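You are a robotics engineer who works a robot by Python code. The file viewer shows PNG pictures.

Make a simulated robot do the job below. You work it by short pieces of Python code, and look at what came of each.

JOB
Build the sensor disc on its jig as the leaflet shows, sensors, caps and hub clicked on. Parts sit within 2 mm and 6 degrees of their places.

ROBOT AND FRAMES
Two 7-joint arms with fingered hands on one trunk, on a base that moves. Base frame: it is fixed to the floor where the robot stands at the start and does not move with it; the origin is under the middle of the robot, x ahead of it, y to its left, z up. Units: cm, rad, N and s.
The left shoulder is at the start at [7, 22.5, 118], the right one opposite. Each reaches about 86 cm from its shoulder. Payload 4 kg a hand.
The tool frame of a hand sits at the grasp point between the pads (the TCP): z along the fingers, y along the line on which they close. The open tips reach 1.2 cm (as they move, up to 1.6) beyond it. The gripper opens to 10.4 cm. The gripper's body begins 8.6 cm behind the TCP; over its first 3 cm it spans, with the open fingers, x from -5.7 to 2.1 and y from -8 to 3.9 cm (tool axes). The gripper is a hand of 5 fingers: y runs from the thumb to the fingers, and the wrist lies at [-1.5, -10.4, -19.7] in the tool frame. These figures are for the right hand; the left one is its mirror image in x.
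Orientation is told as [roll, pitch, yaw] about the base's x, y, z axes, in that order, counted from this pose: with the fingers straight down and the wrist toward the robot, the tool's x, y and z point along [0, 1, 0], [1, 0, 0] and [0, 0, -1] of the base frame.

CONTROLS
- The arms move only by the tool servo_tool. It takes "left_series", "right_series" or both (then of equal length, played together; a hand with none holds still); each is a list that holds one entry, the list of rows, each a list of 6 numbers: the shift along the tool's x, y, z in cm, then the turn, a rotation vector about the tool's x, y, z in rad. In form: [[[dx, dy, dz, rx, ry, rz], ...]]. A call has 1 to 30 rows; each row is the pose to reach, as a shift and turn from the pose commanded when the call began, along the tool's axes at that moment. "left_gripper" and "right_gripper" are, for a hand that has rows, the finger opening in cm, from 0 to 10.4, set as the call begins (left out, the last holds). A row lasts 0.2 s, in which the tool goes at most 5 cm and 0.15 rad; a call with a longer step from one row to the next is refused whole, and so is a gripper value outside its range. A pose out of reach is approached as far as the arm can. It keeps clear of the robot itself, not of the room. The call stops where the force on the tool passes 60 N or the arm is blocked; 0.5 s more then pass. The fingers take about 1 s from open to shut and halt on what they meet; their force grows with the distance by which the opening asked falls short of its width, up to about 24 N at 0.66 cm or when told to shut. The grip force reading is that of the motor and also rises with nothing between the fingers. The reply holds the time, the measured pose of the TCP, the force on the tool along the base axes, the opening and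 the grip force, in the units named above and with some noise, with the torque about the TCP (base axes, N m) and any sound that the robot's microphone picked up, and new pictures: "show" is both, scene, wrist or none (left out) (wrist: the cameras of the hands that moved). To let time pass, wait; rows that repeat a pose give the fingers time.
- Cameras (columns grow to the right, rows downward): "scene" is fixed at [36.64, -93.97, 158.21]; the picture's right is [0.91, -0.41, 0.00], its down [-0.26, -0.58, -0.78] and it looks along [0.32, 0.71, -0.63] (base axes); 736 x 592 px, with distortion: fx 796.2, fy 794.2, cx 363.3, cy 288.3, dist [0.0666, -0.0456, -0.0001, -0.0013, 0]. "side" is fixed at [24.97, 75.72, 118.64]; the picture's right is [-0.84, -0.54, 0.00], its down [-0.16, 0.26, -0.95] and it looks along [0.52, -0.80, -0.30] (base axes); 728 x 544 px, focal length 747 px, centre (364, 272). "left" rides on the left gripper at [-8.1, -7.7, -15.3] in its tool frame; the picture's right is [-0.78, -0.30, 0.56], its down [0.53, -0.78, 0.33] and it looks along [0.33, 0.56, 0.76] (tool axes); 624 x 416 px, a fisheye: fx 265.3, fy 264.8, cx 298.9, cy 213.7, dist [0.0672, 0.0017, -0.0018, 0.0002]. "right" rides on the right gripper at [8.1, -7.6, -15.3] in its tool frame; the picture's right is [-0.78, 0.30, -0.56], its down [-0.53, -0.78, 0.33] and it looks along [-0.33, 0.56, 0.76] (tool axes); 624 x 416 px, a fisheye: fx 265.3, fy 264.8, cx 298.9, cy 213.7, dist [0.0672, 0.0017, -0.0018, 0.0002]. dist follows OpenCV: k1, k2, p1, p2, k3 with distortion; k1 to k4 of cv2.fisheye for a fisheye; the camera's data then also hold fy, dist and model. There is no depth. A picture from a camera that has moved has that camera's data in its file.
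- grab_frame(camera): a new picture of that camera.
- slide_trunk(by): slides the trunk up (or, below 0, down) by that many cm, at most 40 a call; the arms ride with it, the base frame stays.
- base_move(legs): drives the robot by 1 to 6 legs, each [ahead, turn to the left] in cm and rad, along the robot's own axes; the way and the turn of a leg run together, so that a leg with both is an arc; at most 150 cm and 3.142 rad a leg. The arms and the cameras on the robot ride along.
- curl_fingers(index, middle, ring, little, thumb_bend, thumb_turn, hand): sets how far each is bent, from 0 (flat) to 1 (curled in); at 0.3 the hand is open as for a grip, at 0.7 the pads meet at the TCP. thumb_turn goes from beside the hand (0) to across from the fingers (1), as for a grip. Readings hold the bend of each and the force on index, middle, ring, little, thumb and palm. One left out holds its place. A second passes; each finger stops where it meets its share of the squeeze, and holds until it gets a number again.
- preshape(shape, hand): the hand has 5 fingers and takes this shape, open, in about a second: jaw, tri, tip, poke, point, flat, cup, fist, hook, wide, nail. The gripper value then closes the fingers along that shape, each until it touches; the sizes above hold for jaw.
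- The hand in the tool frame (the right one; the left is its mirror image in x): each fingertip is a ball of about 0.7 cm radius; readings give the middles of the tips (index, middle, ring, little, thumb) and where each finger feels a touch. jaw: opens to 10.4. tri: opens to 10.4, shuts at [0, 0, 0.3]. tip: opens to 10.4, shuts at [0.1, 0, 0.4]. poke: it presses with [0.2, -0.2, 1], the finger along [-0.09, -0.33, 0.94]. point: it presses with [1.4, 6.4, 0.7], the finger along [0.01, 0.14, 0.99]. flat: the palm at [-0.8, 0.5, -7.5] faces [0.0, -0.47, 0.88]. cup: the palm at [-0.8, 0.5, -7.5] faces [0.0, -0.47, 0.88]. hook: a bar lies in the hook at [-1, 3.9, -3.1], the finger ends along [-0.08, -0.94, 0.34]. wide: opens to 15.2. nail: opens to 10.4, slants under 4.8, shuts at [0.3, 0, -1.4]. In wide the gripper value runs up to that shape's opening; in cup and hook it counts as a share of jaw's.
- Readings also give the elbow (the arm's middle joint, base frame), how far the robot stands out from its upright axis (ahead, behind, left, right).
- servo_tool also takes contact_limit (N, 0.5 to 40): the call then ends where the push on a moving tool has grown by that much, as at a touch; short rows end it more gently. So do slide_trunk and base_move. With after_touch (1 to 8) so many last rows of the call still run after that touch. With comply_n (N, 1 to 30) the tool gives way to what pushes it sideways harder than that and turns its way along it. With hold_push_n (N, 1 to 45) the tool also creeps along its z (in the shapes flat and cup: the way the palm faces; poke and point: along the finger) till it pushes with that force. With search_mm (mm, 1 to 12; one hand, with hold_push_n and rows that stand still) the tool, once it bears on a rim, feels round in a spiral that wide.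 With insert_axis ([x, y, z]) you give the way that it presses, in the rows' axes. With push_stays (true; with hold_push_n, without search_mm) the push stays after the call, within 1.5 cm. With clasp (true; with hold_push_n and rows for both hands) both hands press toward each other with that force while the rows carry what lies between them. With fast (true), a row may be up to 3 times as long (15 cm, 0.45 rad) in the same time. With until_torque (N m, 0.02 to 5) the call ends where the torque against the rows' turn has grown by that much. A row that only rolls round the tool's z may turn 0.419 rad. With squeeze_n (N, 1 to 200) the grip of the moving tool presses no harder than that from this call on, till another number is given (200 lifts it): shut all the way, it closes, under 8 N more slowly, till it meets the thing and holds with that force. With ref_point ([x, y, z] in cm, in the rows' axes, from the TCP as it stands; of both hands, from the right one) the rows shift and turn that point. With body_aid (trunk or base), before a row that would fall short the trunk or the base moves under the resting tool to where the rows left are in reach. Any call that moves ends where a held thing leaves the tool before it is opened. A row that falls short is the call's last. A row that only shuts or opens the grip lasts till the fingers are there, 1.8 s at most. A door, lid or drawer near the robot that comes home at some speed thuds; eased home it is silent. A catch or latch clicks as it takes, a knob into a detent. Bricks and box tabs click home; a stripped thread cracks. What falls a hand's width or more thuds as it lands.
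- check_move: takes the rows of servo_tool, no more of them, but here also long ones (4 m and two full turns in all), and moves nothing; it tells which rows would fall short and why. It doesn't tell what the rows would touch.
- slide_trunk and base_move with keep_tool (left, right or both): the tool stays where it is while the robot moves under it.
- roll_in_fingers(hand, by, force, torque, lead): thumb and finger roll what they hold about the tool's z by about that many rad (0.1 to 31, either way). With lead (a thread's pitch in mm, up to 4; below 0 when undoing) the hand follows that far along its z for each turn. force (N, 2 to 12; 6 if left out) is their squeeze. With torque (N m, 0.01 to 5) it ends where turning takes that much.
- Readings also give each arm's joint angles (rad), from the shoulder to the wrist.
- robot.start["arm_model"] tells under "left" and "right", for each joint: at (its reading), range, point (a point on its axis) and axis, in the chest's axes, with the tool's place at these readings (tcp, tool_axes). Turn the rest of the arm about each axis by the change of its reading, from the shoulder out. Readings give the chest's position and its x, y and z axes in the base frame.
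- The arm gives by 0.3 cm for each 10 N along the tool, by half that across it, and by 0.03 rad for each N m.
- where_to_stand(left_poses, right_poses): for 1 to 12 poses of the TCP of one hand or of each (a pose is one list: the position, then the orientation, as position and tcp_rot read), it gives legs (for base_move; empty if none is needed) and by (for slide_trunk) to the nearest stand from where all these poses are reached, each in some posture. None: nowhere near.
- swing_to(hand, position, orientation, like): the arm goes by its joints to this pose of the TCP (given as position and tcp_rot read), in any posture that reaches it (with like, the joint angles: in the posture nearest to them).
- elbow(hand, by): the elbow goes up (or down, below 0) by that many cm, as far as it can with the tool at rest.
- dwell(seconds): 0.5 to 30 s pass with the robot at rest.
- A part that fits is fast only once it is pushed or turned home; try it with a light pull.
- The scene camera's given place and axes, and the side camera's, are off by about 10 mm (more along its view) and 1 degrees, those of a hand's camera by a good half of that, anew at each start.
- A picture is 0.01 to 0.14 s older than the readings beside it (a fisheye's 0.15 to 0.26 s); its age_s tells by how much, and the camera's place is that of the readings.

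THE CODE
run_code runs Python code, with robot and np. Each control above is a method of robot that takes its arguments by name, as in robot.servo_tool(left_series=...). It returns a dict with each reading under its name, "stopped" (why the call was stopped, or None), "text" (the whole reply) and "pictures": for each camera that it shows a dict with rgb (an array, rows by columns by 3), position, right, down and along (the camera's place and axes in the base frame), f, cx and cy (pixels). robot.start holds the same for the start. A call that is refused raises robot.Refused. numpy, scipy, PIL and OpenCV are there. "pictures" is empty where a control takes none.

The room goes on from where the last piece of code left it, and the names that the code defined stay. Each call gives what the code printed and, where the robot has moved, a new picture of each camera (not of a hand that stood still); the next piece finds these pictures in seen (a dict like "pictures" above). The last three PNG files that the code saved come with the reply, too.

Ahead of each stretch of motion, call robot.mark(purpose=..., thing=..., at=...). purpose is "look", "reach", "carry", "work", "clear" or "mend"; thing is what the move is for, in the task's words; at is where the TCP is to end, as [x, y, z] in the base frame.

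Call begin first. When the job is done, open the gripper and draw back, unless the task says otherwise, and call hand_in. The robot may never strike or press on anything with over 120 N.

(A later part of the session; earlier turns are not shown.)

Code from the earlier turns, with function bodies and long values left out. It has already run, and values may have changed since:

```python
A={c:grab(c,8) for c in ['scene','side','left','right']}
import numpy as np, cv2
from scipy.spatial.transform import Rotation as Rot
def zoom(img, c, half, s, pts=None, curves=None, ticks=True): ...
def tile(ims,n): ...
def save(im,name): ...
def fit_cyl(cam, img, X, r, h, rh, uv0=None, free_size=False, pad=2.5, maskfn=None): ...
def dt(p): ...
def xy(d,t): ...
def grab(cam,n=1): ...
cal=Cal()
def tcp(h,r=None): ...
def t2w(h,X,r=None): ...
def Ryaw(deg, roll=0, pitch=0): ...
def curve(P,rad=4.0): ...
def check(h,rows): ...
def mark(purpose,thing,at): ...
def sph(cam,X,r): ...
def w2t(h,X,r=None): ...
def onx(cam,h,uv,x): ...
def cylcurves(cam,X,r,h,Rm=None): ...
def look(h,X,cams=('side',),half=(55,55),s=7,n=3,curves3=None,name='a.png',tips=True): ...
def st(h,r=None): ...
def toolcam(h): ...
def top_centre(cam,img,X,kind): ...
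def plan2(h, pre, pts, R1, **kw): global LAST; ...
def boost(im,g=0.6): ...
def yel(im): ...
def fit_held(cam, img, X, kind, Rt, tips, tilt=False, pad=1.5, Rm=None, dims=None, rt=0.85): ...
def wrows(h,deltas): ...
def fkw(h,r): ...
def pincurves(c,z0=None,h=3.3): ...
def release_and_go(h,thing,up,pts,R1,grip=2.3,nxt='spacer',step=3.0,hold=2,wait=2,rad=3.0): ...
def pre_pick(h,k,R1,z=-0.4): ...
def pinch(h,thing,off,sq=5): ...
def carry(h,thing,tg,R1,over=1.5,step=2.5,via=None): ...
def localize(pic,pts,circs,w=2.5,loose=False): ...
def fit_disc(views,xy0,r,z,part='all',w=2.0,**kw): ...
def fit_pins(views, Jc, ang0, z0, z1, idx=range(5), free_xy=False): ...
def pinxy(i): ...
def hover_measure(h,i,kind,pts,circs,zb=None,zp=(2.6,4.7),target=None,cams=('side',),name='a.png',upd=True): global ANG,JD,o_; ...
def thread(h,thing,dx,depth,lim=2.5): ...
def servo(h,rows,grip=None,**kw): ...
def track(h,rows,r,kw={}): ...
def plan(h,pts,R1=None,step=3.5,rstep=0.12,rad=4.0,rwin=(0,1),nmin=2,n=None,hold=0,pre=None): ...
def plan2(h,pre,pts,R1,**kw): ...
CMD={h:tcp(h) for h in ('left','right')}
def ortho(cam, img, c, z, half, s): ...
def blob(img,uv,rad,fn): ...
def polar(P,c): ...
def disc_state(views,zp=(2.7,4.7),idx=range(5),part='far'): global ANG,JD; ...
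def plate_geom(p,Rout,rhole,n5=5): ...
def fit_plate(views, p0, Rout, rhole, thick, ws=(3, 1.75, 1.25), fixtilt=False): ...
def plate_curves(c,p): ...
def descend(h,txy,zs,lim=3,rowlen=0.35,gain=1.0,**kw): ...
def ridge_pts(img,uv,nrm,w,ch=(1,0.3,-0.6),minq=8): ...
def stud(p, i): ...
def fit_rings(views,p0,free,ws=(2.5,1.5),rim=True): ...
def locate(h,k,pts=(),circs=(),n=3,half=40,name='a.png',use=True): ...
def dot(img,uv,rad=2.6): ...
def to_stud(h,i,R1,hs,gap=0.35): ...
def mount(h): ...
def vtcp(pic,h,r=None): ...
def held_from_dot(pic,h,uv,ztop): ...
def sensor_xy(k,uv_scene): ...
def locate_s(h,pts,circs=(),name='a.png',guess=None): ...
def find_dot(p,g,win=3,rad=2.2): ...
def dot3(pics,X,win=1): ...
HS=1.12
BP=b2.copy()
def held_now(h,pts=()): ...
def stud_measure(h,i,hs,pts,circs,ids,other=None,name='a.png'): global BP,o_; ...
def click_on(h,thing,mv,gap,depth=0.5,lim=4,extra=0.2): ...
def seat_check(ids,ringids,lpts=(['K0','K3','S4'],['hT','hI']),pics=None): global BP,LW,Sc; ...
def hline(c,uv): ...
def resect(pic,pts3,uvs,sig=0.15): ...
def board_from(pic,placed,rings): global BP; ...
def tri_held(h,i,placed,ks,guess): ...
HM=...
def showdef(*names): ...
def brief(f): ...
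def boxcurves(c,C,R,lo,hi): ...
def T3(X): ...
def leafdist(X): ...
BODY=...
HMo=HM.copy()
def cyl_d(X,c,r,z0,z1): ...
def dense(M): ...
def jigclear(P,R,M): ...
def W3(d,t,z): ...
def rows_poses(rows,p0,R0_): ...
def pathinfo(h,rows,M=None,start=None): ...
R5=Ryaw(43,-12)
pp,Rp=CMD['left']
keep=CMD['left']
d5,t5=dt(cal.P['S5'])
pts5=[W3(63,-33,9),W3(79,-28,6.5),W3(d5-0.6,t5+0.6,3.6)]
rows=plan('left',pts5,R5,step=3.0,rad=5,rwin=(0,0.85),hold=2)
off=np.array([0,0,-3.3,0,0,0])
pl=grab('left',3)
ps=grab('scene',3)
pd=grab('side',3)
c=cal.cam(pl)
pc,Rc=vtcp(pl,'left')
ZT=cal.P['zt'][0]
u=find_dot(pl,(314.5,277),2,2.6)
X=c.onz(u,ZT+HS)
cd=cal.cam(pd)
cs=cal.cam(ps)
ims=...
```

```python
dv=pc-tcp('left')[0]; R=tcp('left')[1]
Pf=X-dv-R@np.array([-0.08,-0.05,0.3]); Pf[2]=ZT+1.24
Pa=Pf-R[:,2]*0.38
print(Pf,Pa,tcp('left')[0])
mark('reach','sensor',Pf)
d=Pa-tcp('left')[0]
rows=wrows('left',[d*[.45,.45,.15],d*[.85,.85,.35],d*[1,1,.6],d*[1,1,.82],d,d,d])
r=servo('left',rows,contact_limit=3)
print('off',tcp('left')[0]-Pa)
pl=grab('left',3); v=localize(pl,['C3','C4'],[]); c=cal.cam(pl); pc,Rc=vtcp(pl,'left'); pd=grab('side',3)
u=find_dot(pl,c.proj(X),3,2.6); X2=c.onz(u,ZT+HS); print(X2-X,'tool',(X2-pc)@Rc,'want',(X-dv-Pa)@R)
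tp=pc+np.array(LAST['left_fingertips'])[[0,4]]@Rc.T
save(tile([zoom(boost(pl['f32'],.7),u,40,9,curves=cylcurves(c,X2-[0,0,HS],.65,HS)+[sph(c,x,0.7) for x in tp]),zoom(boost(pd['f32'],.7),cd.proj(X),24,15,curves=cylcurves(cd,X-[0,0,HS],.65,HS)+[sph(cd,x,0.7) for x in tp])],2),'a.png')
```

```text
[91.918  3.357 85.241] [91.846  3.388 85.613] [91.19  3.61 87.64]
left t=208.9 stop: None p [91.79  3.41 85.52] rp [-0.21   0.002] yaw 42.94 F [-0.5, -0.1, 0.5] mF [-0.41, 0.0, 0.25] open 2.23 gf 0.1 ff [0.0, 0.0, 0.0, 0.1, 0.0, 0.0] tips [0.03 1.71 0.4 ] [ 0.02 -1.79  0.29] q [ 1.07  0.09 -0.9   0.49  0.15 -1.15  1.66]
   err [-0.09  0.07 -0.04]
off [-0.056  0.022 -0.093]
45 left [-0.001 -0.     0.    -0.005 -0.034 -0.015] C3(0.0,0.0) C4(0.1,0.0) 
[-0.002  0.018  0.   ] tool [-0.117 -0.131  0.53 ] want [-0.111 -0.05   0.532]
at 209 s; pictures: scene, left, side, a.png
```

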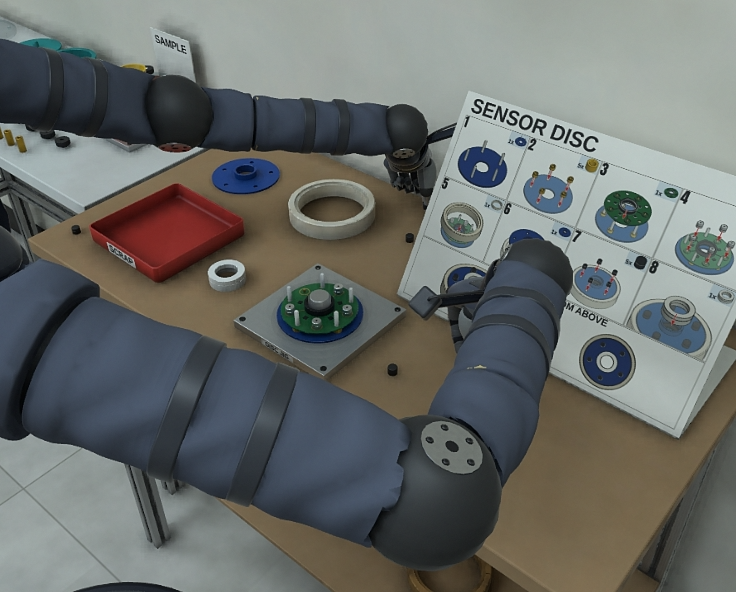

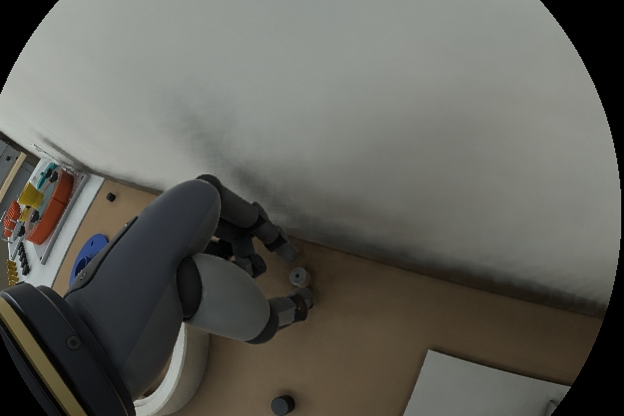

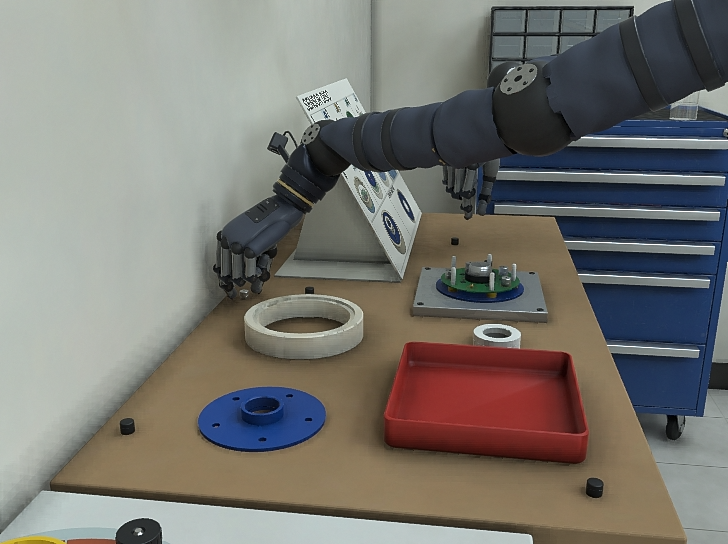

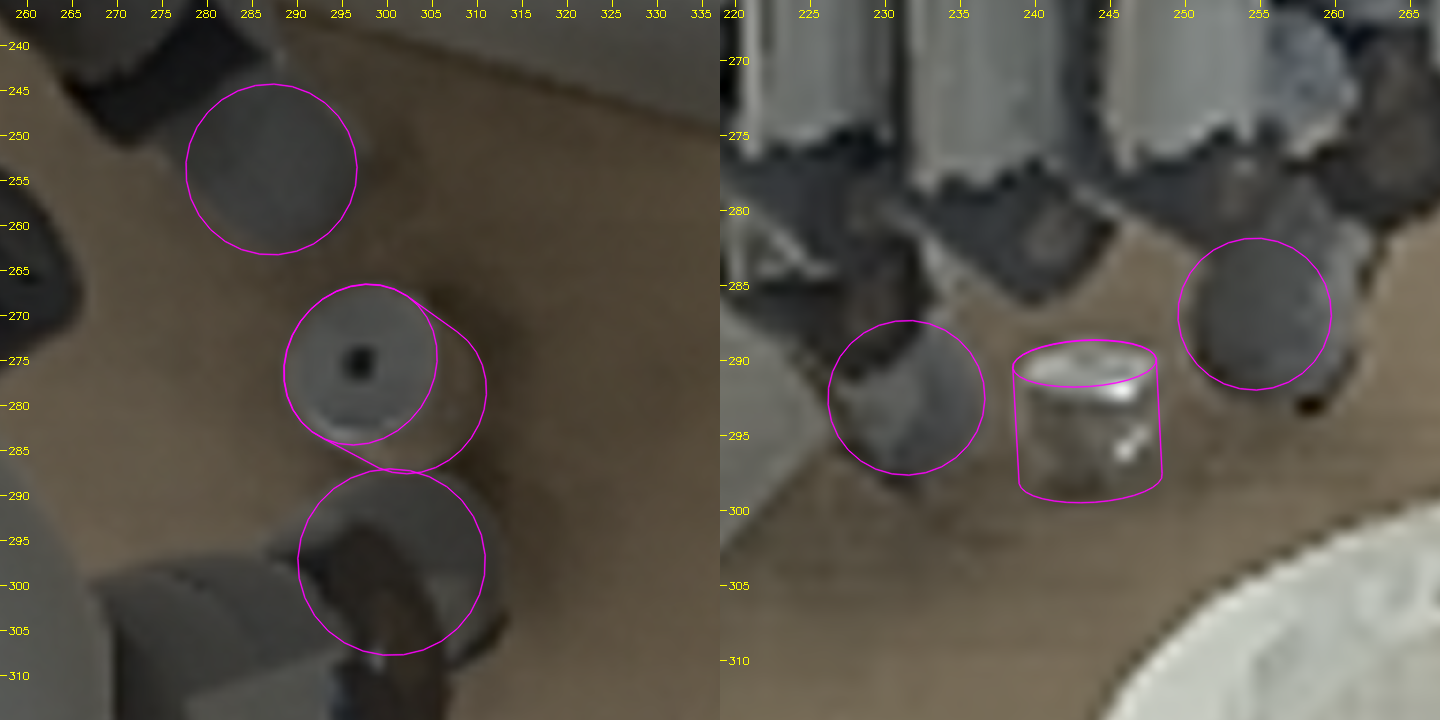

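```python
r=pinch('left','sensor',np.array([-0.087,-0.12]),sq=7); print(r['left_touch'])
pl=grab('left',3); v=localize(pl,['C3','C4'],[]); c=cal.cam(pl); pc,Rc=vtcp(pl,'left'); pd=grab('side',3)
u=find_dot(pl,c.proj(X),3,2.6); X2=c.onz(u,ZT+HS); hs=(X2-pc)@Rc; print(X2-X,'tool',hs, 'height',tcp('left')[0][2]-ZT)
save(tile([zoom(boost(pl['f32'],.7),u,40,9,curves=cylcurves(c,X2-[0,0,HS],.65,HS)),zoom(boost(pd['f32'],.7),cd.proj(X),24,15,curves=cylcurves(cd,X2-[0,0,HS],.65,HS))],2),'a.png')
```

```text
left t=210.4 stop: None p [91.9   3.29 85.31] rp [-0.21   0.002] yaw 42.94 F [-1.1, 0.2, 4.2] mF [-0.21, -0.03, 1.68] open 2.22 gf 0.2 ff [0.0, 0.1, 0.0, 0.0, 4.1, 0.1] tips [0.03 1.71 0.4 ] [ 0.02 -1.79  0.29] q [ 1.08  0.08 -0.9   0.45  0.15 -1.13  1.66]
   >> ['left_touch: [-, -, -, -, [0.64, -1.98, 1.12]]']
left t=211.7 stop: None p [91.9   3.29 85.32] rp [-0.21   0.002] yaw 42.94 F [0.4, -1.3, 2.8] mF [-0.66, -0.77, 3.19] open 0.84 gf 6.9 ff [6.3, 0.0, 0.0, 0.0, 9.3, 0.0] tips [-0.07  1.08  0.37] [ 0.   -1.21  0.39] q [ 1.08  0.08 -0.9   0.45  0.15 -1.13  1.66]
   >> ['left_touch: [[-0.11, 0.57, 0.44], -, -, -, [0.18, -0.84, 0.61]]']
[[-0.11, 0.57, 0.44], None, None, None, [0.18, -0.84, 0.61]]
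46 left [ 0.     0.001 -0.    -0.052 -0.047  0.036] C3(-0.0,0.5) C4(-0.0,-0.0) 
[-0.026  0.006  0.   ] tool [-0.102 -0.102  0.13 ] height 1.3185452034420706
at 212 s; pictures: scene, left, side, a.png
```

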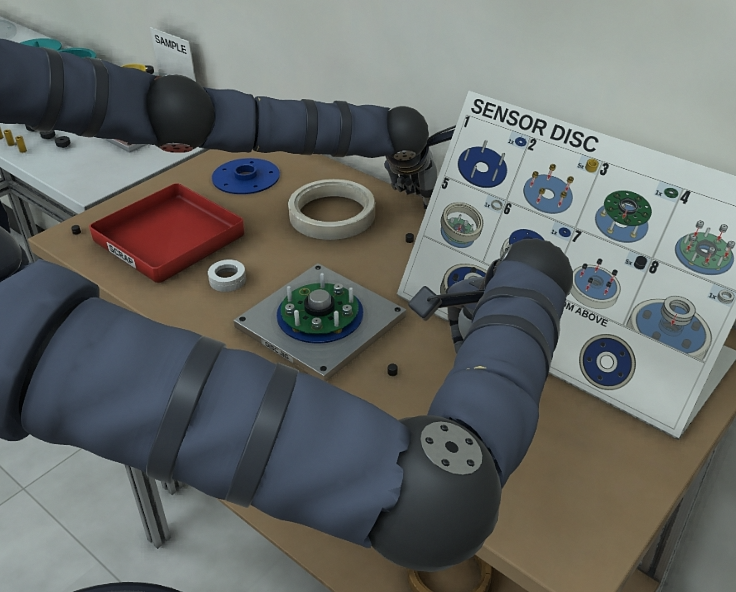

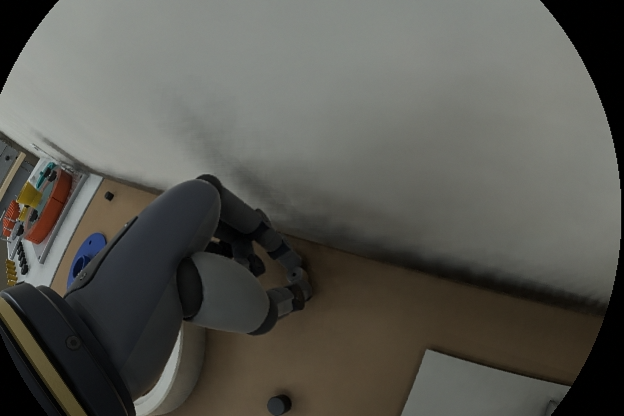

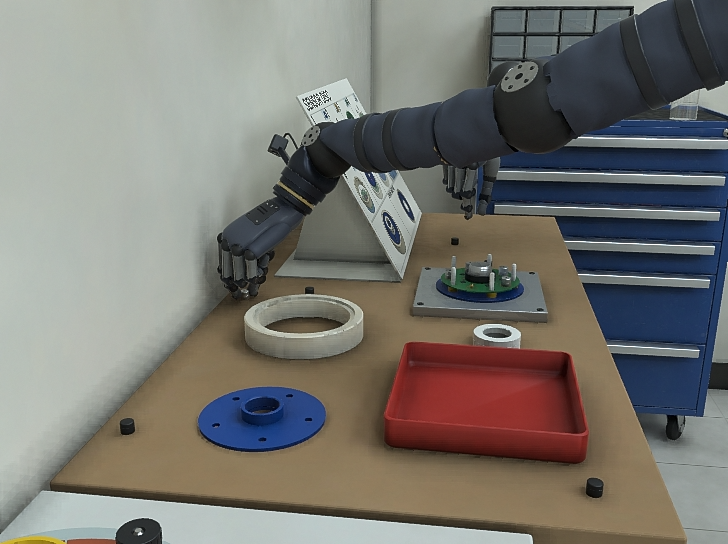

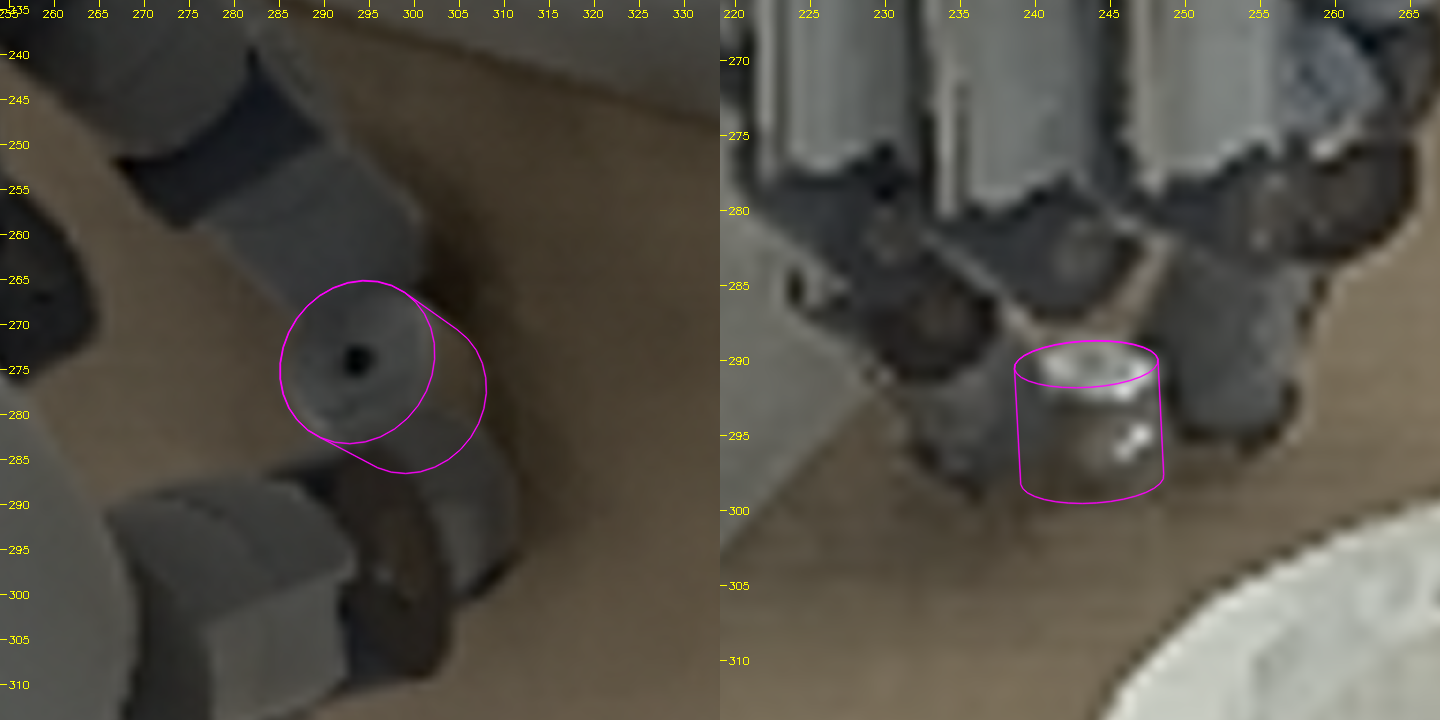

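```python
h='left'; R1=Ryaw(38,-12); C=stud(BP,3)[0]
Rnow=tcp(h)[1]
def hbw(R): return R@hs-[0,0,HS]      # sensor bottom relative to the TCP, world axes
tg=np.r_[C[:2],ZT+5.7]-hbw(R1); p0=tcp(h)[0]
pre=wrows(h,[[-0.1,0,0.7],np.r_[xy(-0.5,0.4),1.6]])
pts=[W3(81,-30.5,6.0),W3(70,-30,7.6),np.r_[tg[:2],tg[2]+1.0],tg]
rows=plan(h,pts,R1,step=3.0,rad=4,rwin=(0.4,0.85),pre=pre); print(len(rows)); pathinfo(h,rows,HM); print(check(h,rows))
```

```text
17
[ 84.6 -35.6   1.8] wall 0.8 leaf 2.4 ring 3.9 jig 17.2
[ 84.2 -35.2   2.7] wall 1.3 leaf 3.0 ring 4.2 jig 17.4
[ 83.6 -34.2   3.4] wall 1.9 leaf 2.4 ring 4.2 jig 17.5
[ 82.7 -33.    4.3] wall 2.8 leaf 2.2 ring 4.5 jig 17.6
[ 81.4 -31.7   5.2] wall 4.1 leaf 2.4 ring 3.7 jig 17.6
[ 79.4 -30.7   6. ] wall 6.0 leaf 3.3 ring 2.8 jig 17.1
[ 76.9 -30.3   6.6] wall 8.6 leaf 4.5 ring 2.8 jig 16.2
[ 74.1 -30.2   7. ] wall 11.3 leaf 6.2 ring 3.2 jig 15.3
[ 71.2 -30.3   7.4] wall 14.2 leaf 8.3 ring 3.6 jig 13.4
[ 68.3 -30.8   7.6] wall 17.1 leaf 10.4 ring 3.9 jig 11.0
[ 65.6 -31.8   7.7] wall 19.8 leaf 12.3 ring 5.0 jig 8.4
[ 63.  -32.9   7.7] wall 22.4 leaf 12.1 ring 6.8 jig 6.1
[ 60.5 -33.9   7.8] wall 24.8 leaf 12.3 ring 8.8 jig 4.1
[ 58.3 -34.8   7.8] wall 27.0 leaf 12.8 ring 10.7 jig 2.5
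[ 56.4 -35.6   7.9] wall 28.9 leaf 13.3 ring 12.5 jig 1.9
[ 54.9 -36.3   7.7] wall 30.4 leaf 13.7 ring 13.9 jig 1.7
[ 54.1 -36.6   6.9] wall 31.2 leaf 13.7 ring 14.4 jig 0.9
every row is in reach
left fingertips at the last pose, as now bent (base frame): [[65.2, -9.6, 90.5], [62.8, -10.0, 95.7], [61.0, -9.5, 96.1], [59.9, -9.0, 96.5], [64.1, -11.6, 90.6]]
at 212 s; pictures: scene, side
```

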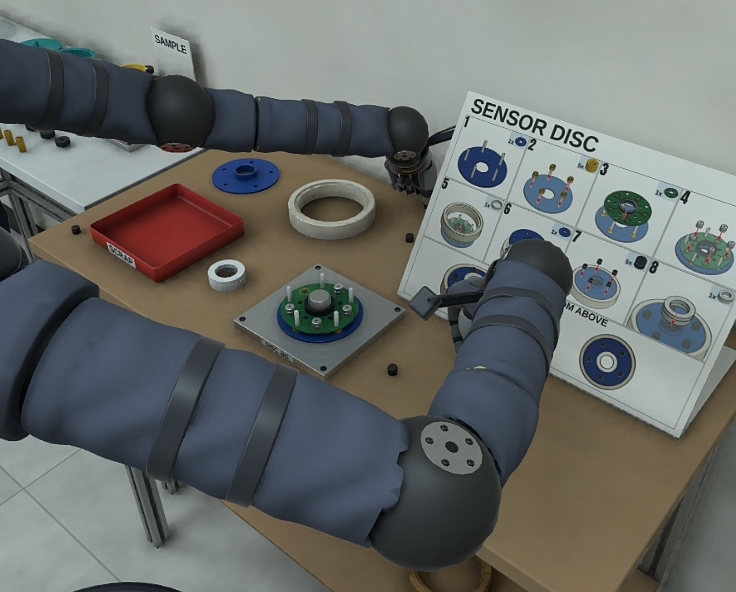

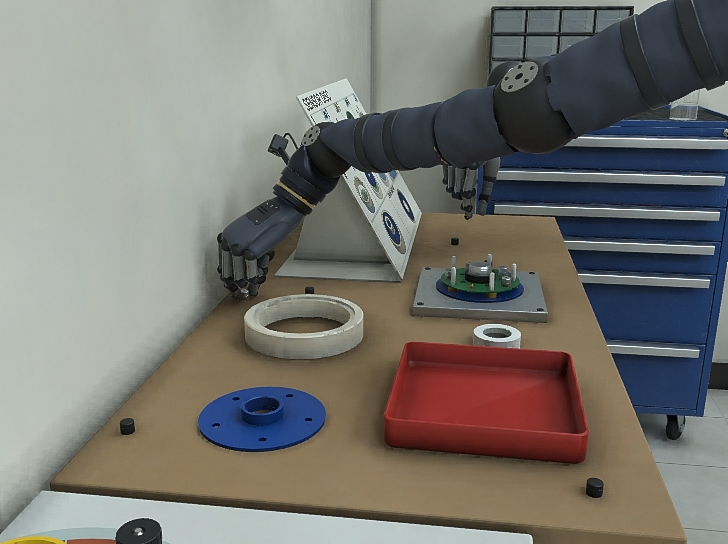

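```python
mark('carry','sensor',C-hbw(R1)); servo(h,rows)
txy=C[:2]-hbw(tcp(h)[1])[:2]; z=C[2]+0.5+0.4-hbw(R1)[2]
r=descend(h,txy,[z+0.7],lim=2.5,rowlen=0.5)
if not r['stopped']:
    p=tcp(h)[0]; d=np.r_[txy-p[:2],z-p[2]]; r=servo(h,wrows(h,[np.r_[d[:2],d[2]/2],d,d,d]),contact_limit=2.5)
o_={c:grab(c,3) for c in ('left','scene','side','right')}
save(zoom(boost(o_['left']['f32'],.7),(312,260),(200,150),3),'a.png')
```

```text
left t=215.6 stop: None p [ 64.43 -10.55  90.8 ] rp [-0.209 -0.006] yaw 38.13 F [0.7, 0.2, -0.1] mF None open 0.62 gf 2.4 ff [3.5, 0.0, 0.0, 0.0, 3.4, 0.0] tips [-0.07  1.08  0.37] [-0.09 -1.24  0.31] q [ 0.91  0.49 -1.4   2.    0.37 -2.01  2.34]
   >> ['left_touch: [[-0.07, 0.55, 0.49], -, -, -, [-0.05, -0.67, 0.4]]']
   err [-0.01 -0.05 -0.13]
left t=216.7 stop: None p [ 64.53 -10.5   89.55] rp [-0.209 -0.004] yaw 38.13 F [0.1, -0.4, -0.7] mF None open 0.58 gf 3.4 ff [3.4, 0.0, 0.0, 0.0, 3.4, 0.1] tips [-0.07  1.08  0.37] [-0.09 -1.24  0.31] q [ 0.89  0.49 -1.41  1.98  0.35 -1.98  2.34]
   >> ['left_touch: [[-0.03, 0.59, 0.41], -, -, -, [-0.15, -0.57, 0.38]]']
   err [ 0.08 -0.03 -0.06]
   off line [0.09 0.  ]
left t=217.7 stop: None p [ 64.51 -10.53  88.86] rp [-0.209 -0.004] yaw 38.13 F [0.2, 0.5, 0.3] mF [0.1, -0.25, -0.07] open 0.58 gf 2.7 ff [3.5, 0.1, 0.0, 0.0, 3.5, 0.0] tips [-0.07  1.08  0.37] [-0.09 -1.24  0.31] q [ 0.88  0.49 -1.42  1.97  0.34 -1.97  2.35]
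   >> ['left_touch: [[-0.14, 0.63, 0.46], -, -, -, [-0.14, -0.59, 0.36]]']
   err [ 0.14 -0.05  0.  ]
at 218 s; pictures: scene, left, side, a.png
```

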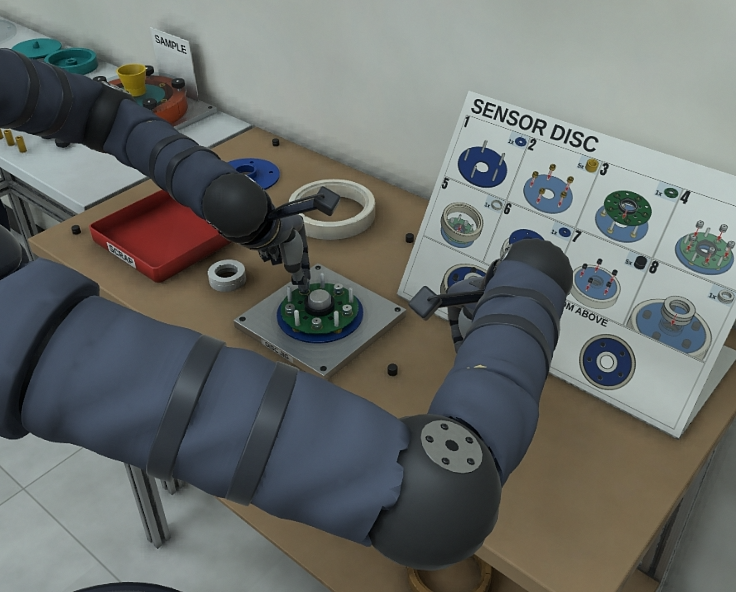

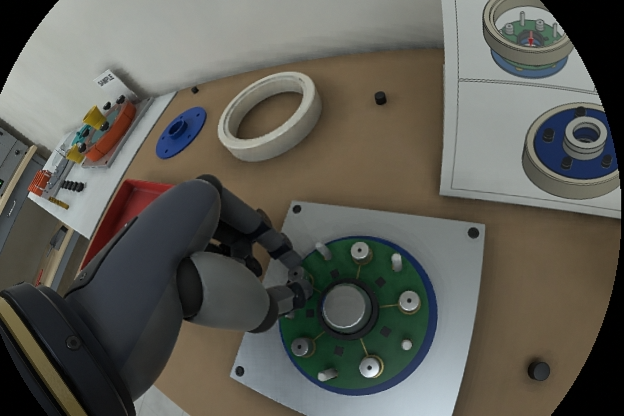

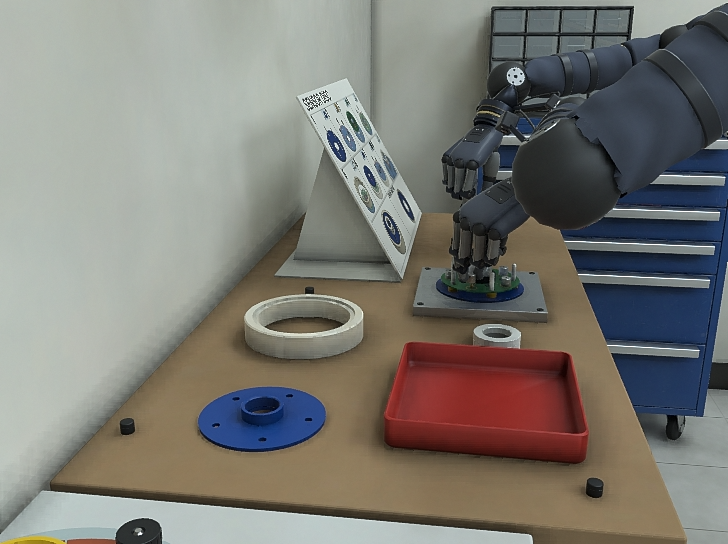

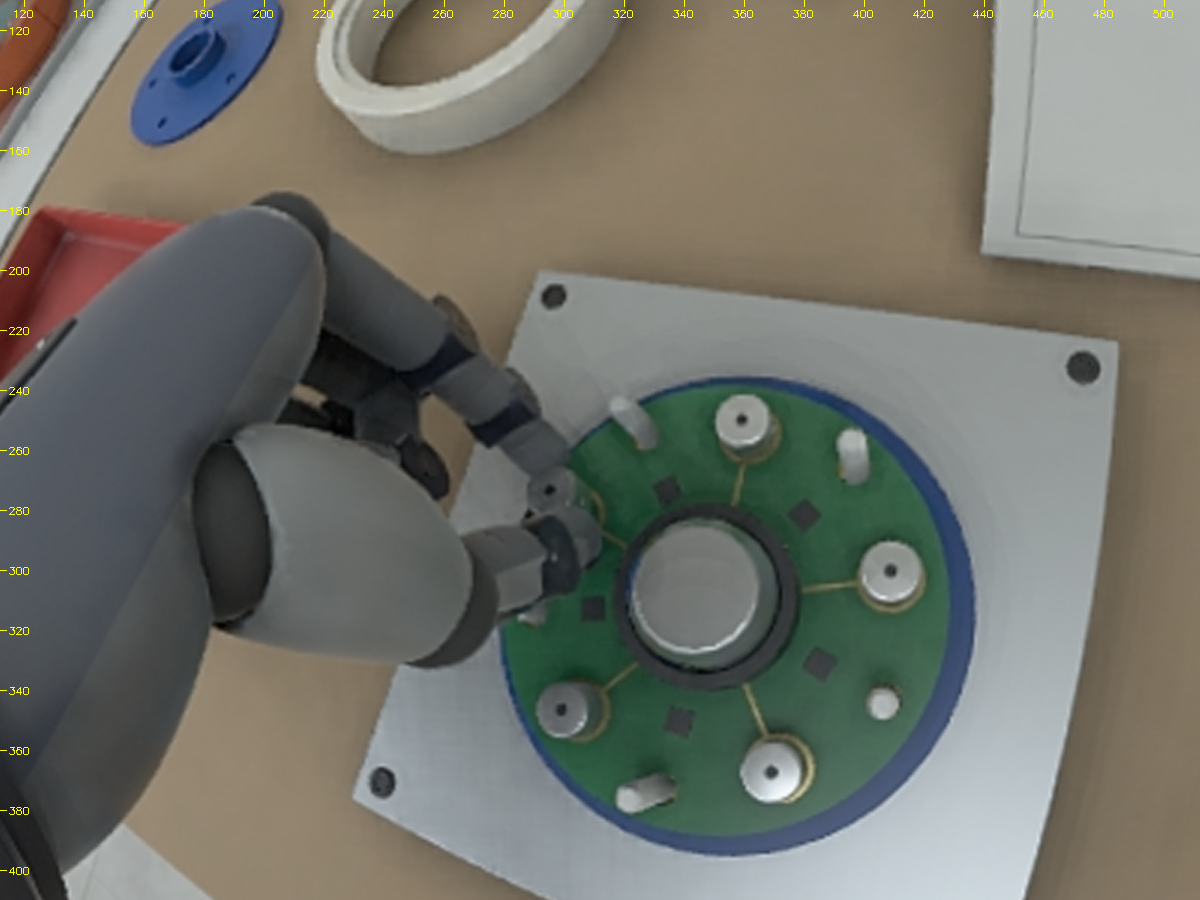

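```python
p=o_['left']; localize(p,['K0','K2','K3','C1','C3'],[]); ZT=cal.P['zt'][0]
board_from(o_['scene'],[0,1,2,4],[]); c0=cal.cam(p)
P3=[stud(BP,j)[0]+[0,0,HS] for j in (0,1,2,4)]; U=[find_dot(p,c0.proj(X),3,3.0) for X in P3]
print(np.array([c0.proj(X)-u for X,u in zip(P3,U)]))
for k in ('K0','K2','K3','C1'): P3.append(cal.mid(k)); U.append(cal.views[p['vid']]['pts'][k] if hasattr(cal,'views') else fit_cyl(c0,p['f32'],cal.bottom(k),*DIM[k[0]])[0])
c=resect(p,P3,U); u1=find_dot(p,(295,273),2,2.6); pc,Rc=vtcp(p,'left'); C=stud(BP,3)[0]
zd=(pc+Rc@hs)[2]; print('dot height above board by tool',zd-BP[2])
for dz in (0,-0.1,-0.2): print(dz,'move',C[:2]-c.onz(u1,zd+dz)[:2])
X=c.onz(u1,zd-0.1); localize(o_['right'],['K0','K1','K2','C1'],[])
ims=[]
for cn,pp in o_.items():
    k=12 if cn=='left' else 24; cc=c if cn=='left' else cal.cam(pp)
    ims.append(zoom(boost(pp['f32'],.7),cc.proj(X-[0,0,.7]),360//k,k,curves=cylcurves(cc,X-[0,0,HS],.65,HS-.06)+cylcurves(cc,C,.19,.5)))
save(tile(ims,2),'a.png')
```

```text
47 left [ 0.     0.    -0.    -0.037  0.043  0.084] K0(-0.2,0.1) K2(-0.1,-0.1) K3(0.1,-0.0) C1(0.0,0.1) C3(-0.0,-0.2) 
board [-0.058  0.046] -153.08 [ 0.1  -0.    0.01  0.15 -0.   -0.11 -0.11 -0.05]
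[[-0.195  0.357]
 [-0.1    0.221]
 [-0.043  0.063]
 [-0.165  0.158]]
resect [ 0.    -0.    -0.    -0.012 -0.002  0.017] [[-0.1, 0.2], [-0.0, 0.1], [0.1, -0.0], [0.0, 0.0], [-0.1, -0.0], [-0.1, -0.1], [0.2, -0.0], [0.0, -0.1]]
dot height above board by tool 2.0568468913245397
0 move [-0.179  0.006]
-0.1 move [-0.17  -0.047]
-0.2 move [-0.162 -0.099]
48 right [-0.001 -0.     0.001  0.011 -0.081 -0.027] K0(-0.2,-0.3) K1(-0.4,0.3) K2(0.4,0.2) C1(0.0,0.5)
at 218 s; pictures: a.png
```

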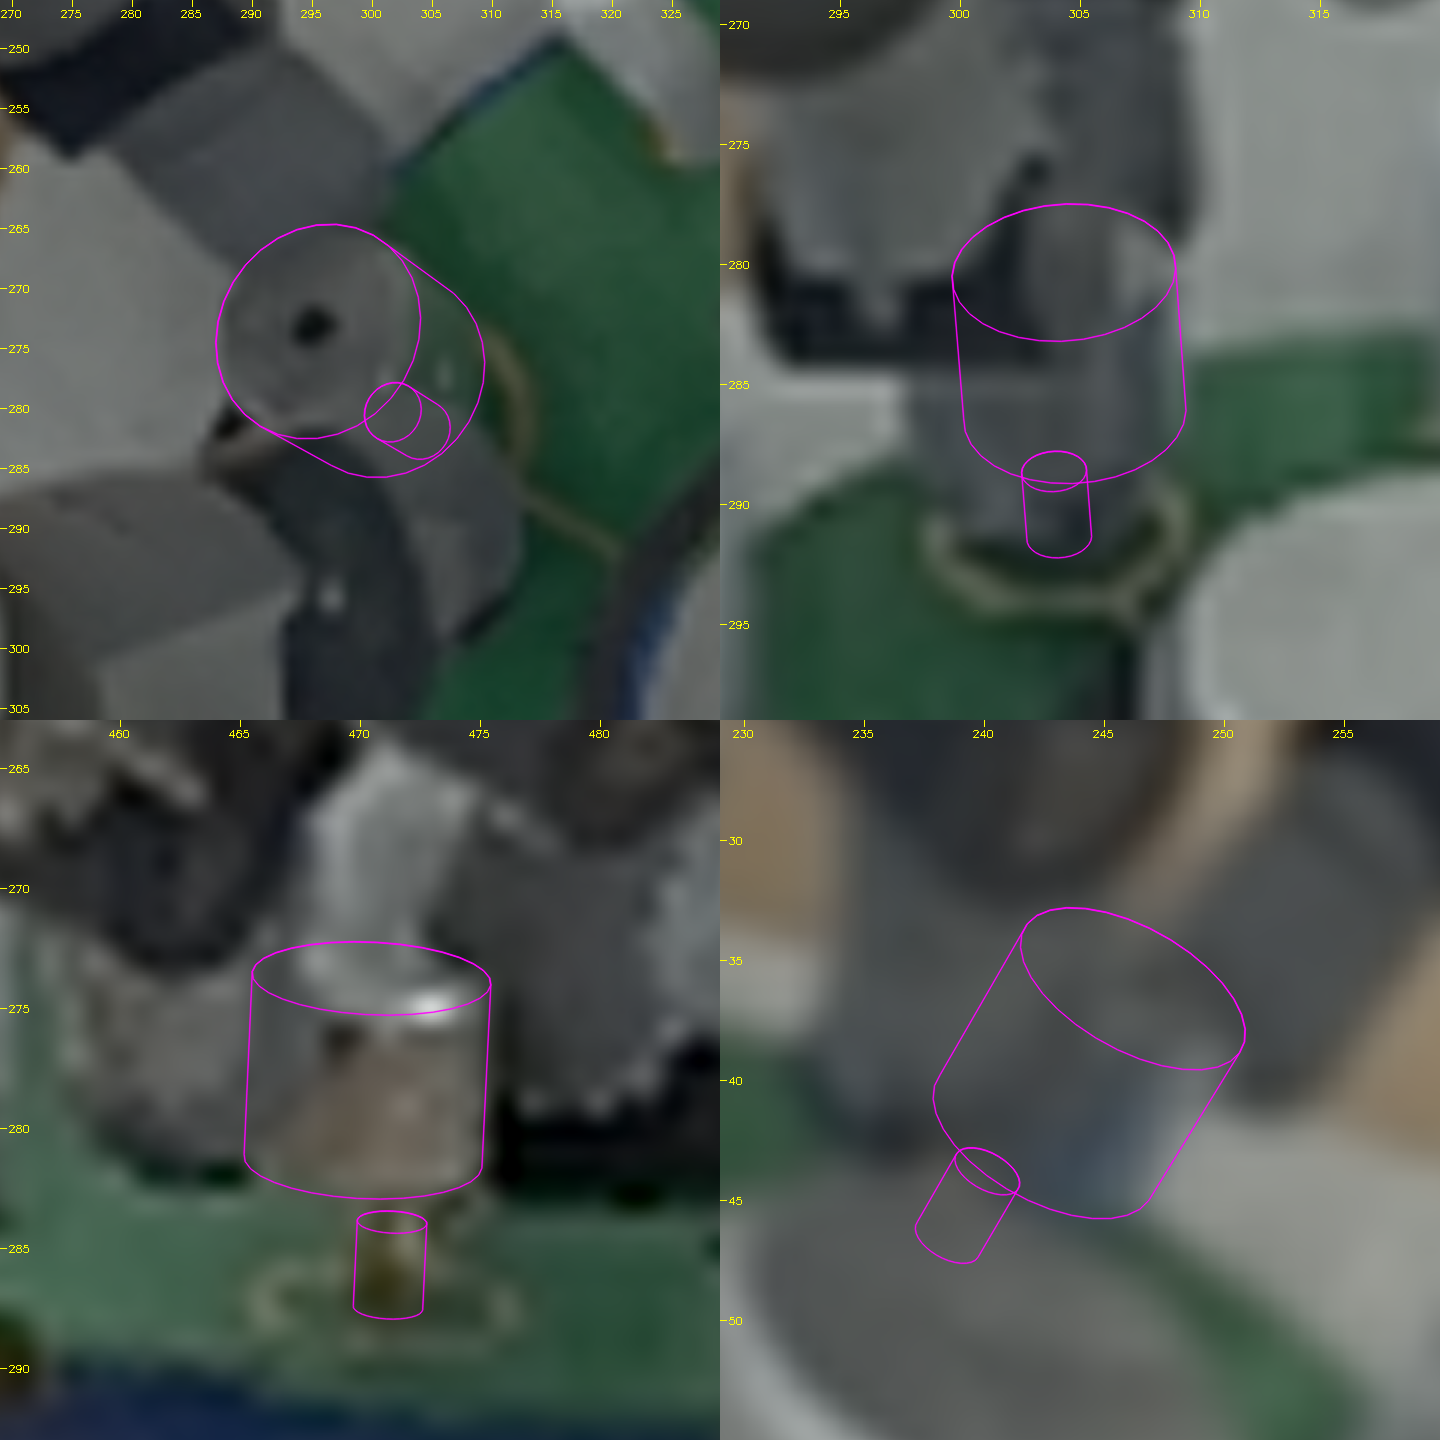

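```python
r=click_on('left','sensor',np.array([-0.17,-0.05]),0.34)
pd=grab('side',3); pl=grab('left',3); cd=cal.cam(pd); C=stud(BP,3)[0]
localize(pl,['K0','K2','K3','C1','C3'],[]); c=cal.cam(pl)
u=find_dot(pl,c.proj(C+[0,0,HS]),2,2.6); print('dot res',u-c.proj(C+[0,0,HS]))
save(tile([zoom(boost(pd['f32'],.7),cd.proj(C),18,20,curves=cylcurves(cd,C,.65,HS-.06)),zoom(boost(pl['f32'],.7),c.proj(C),30,12,curves=cylcurves(c,C,.65,HS))],2),'a.png')
```

```text
left t=219.9 stop: stopped in row 7 (left hand): the force on the tool changed by as much as was asked; the commanded pose now lies on the row's line, as far along as the tool got p [ 64.34 -10.58  88.01] rp [-0.209 -0.004] yaw 38.13 F [0.5, 0.0, 1.2] mF None open 0.53 gf 4.5 ff [4.5, 0.1, 0.0, 0.0, 4.9, 0.0] tips [-0.07  1.08  0.37] [-0.01 -1.13  0.28] q [ 0.86  0.49 -1.42  1.96  0.32 -1.95  2.35]
   >> ['left_touch: [[-0.08, 0.58, 0.5], -, -, -, [-0.05, -0.64, 0.47]]', 'heard: snap', "stopped in row 7 (left hand): the force on the tool changed by as much as was asked; the commanded pose now lies on the row's line, as far along as the tool got"]
   off line [0. 0.]
above seat -0.01 True
49 left [ 0.     0.    -0.001 -0.078  0.033  0.057] K0(-0.1,0.1) K2(-0.1,-0.0) K3(0.1,0.0) C1(-0.0,0.1) C3(-0.0,-0.2) 
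dot res [-0.129 -0.894]
at 220 s; pictures: scene, left, side, a.png
```

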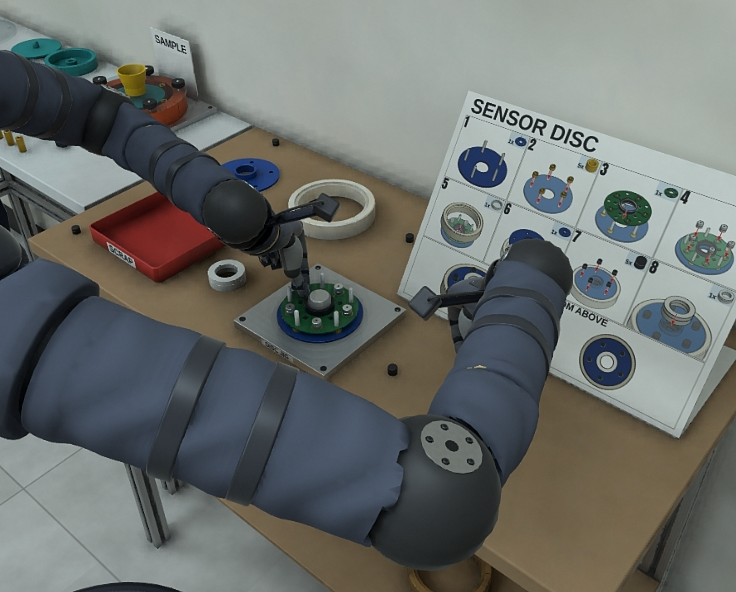

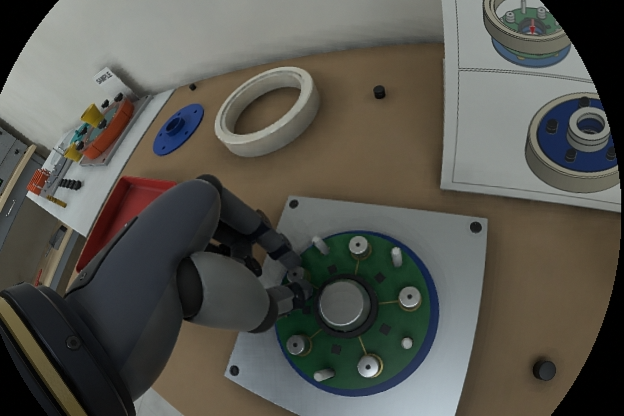

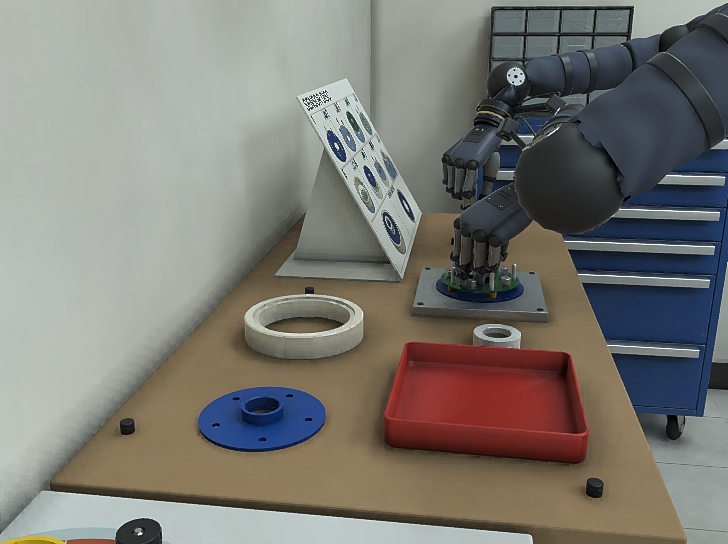

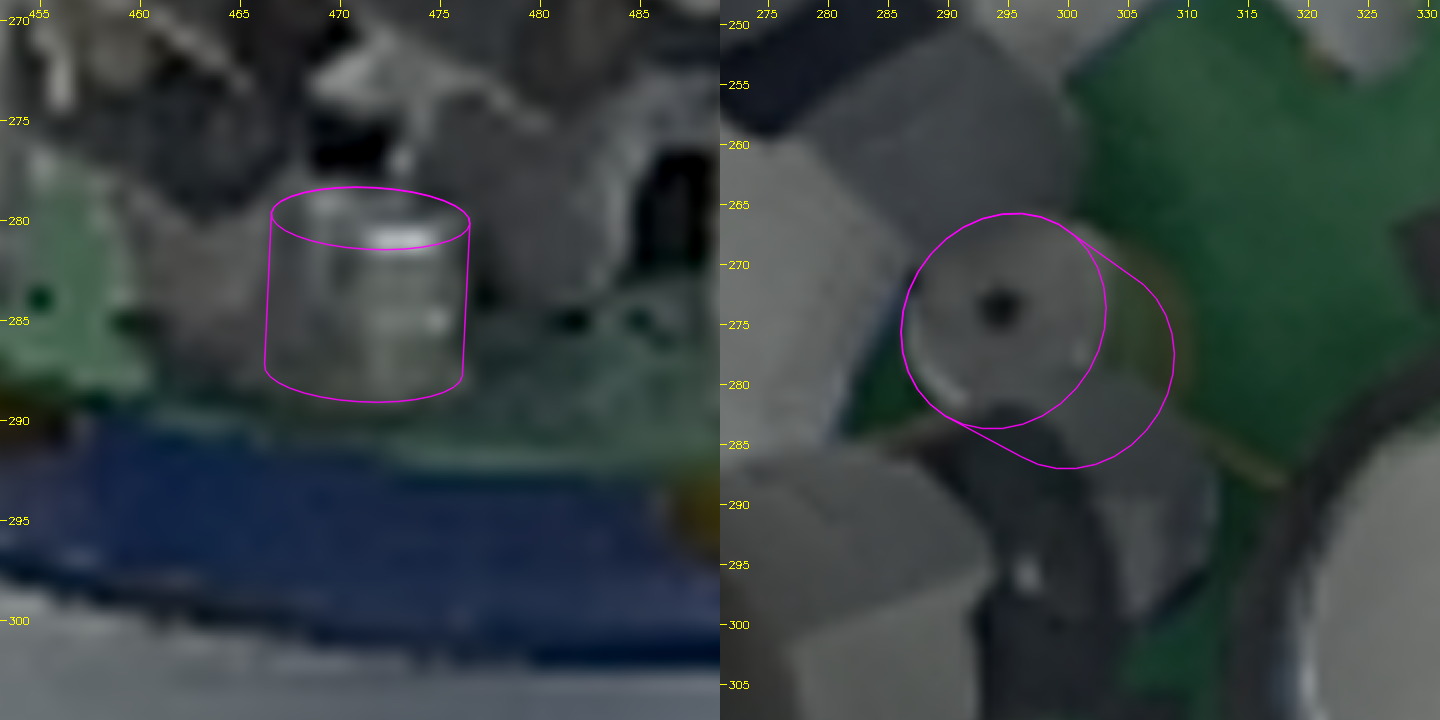

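```python
S0=A['scene']
save(tile([zoom(boost(S0['f32'],.9),(580,300),(160,115),6,ticks=False)],1),'a.png')
pl=grab('left',5); ps=grab('scene',5); pd=grab('side',5)
save(tile([zoom(boost(pl['f32'],.9),(545,100),(80,100),5),zoom(boost(pl['f32'],1),(268,112),(62,62),8)],2),'b.png')
save(tile([zoom(ps['f32'],(332,208),(55,40),9),zoom(pd['f32'],(304,326),(66,45),8)],2),'c.png')
```

```text
at 220 s; pictures: a.png, b.png
```

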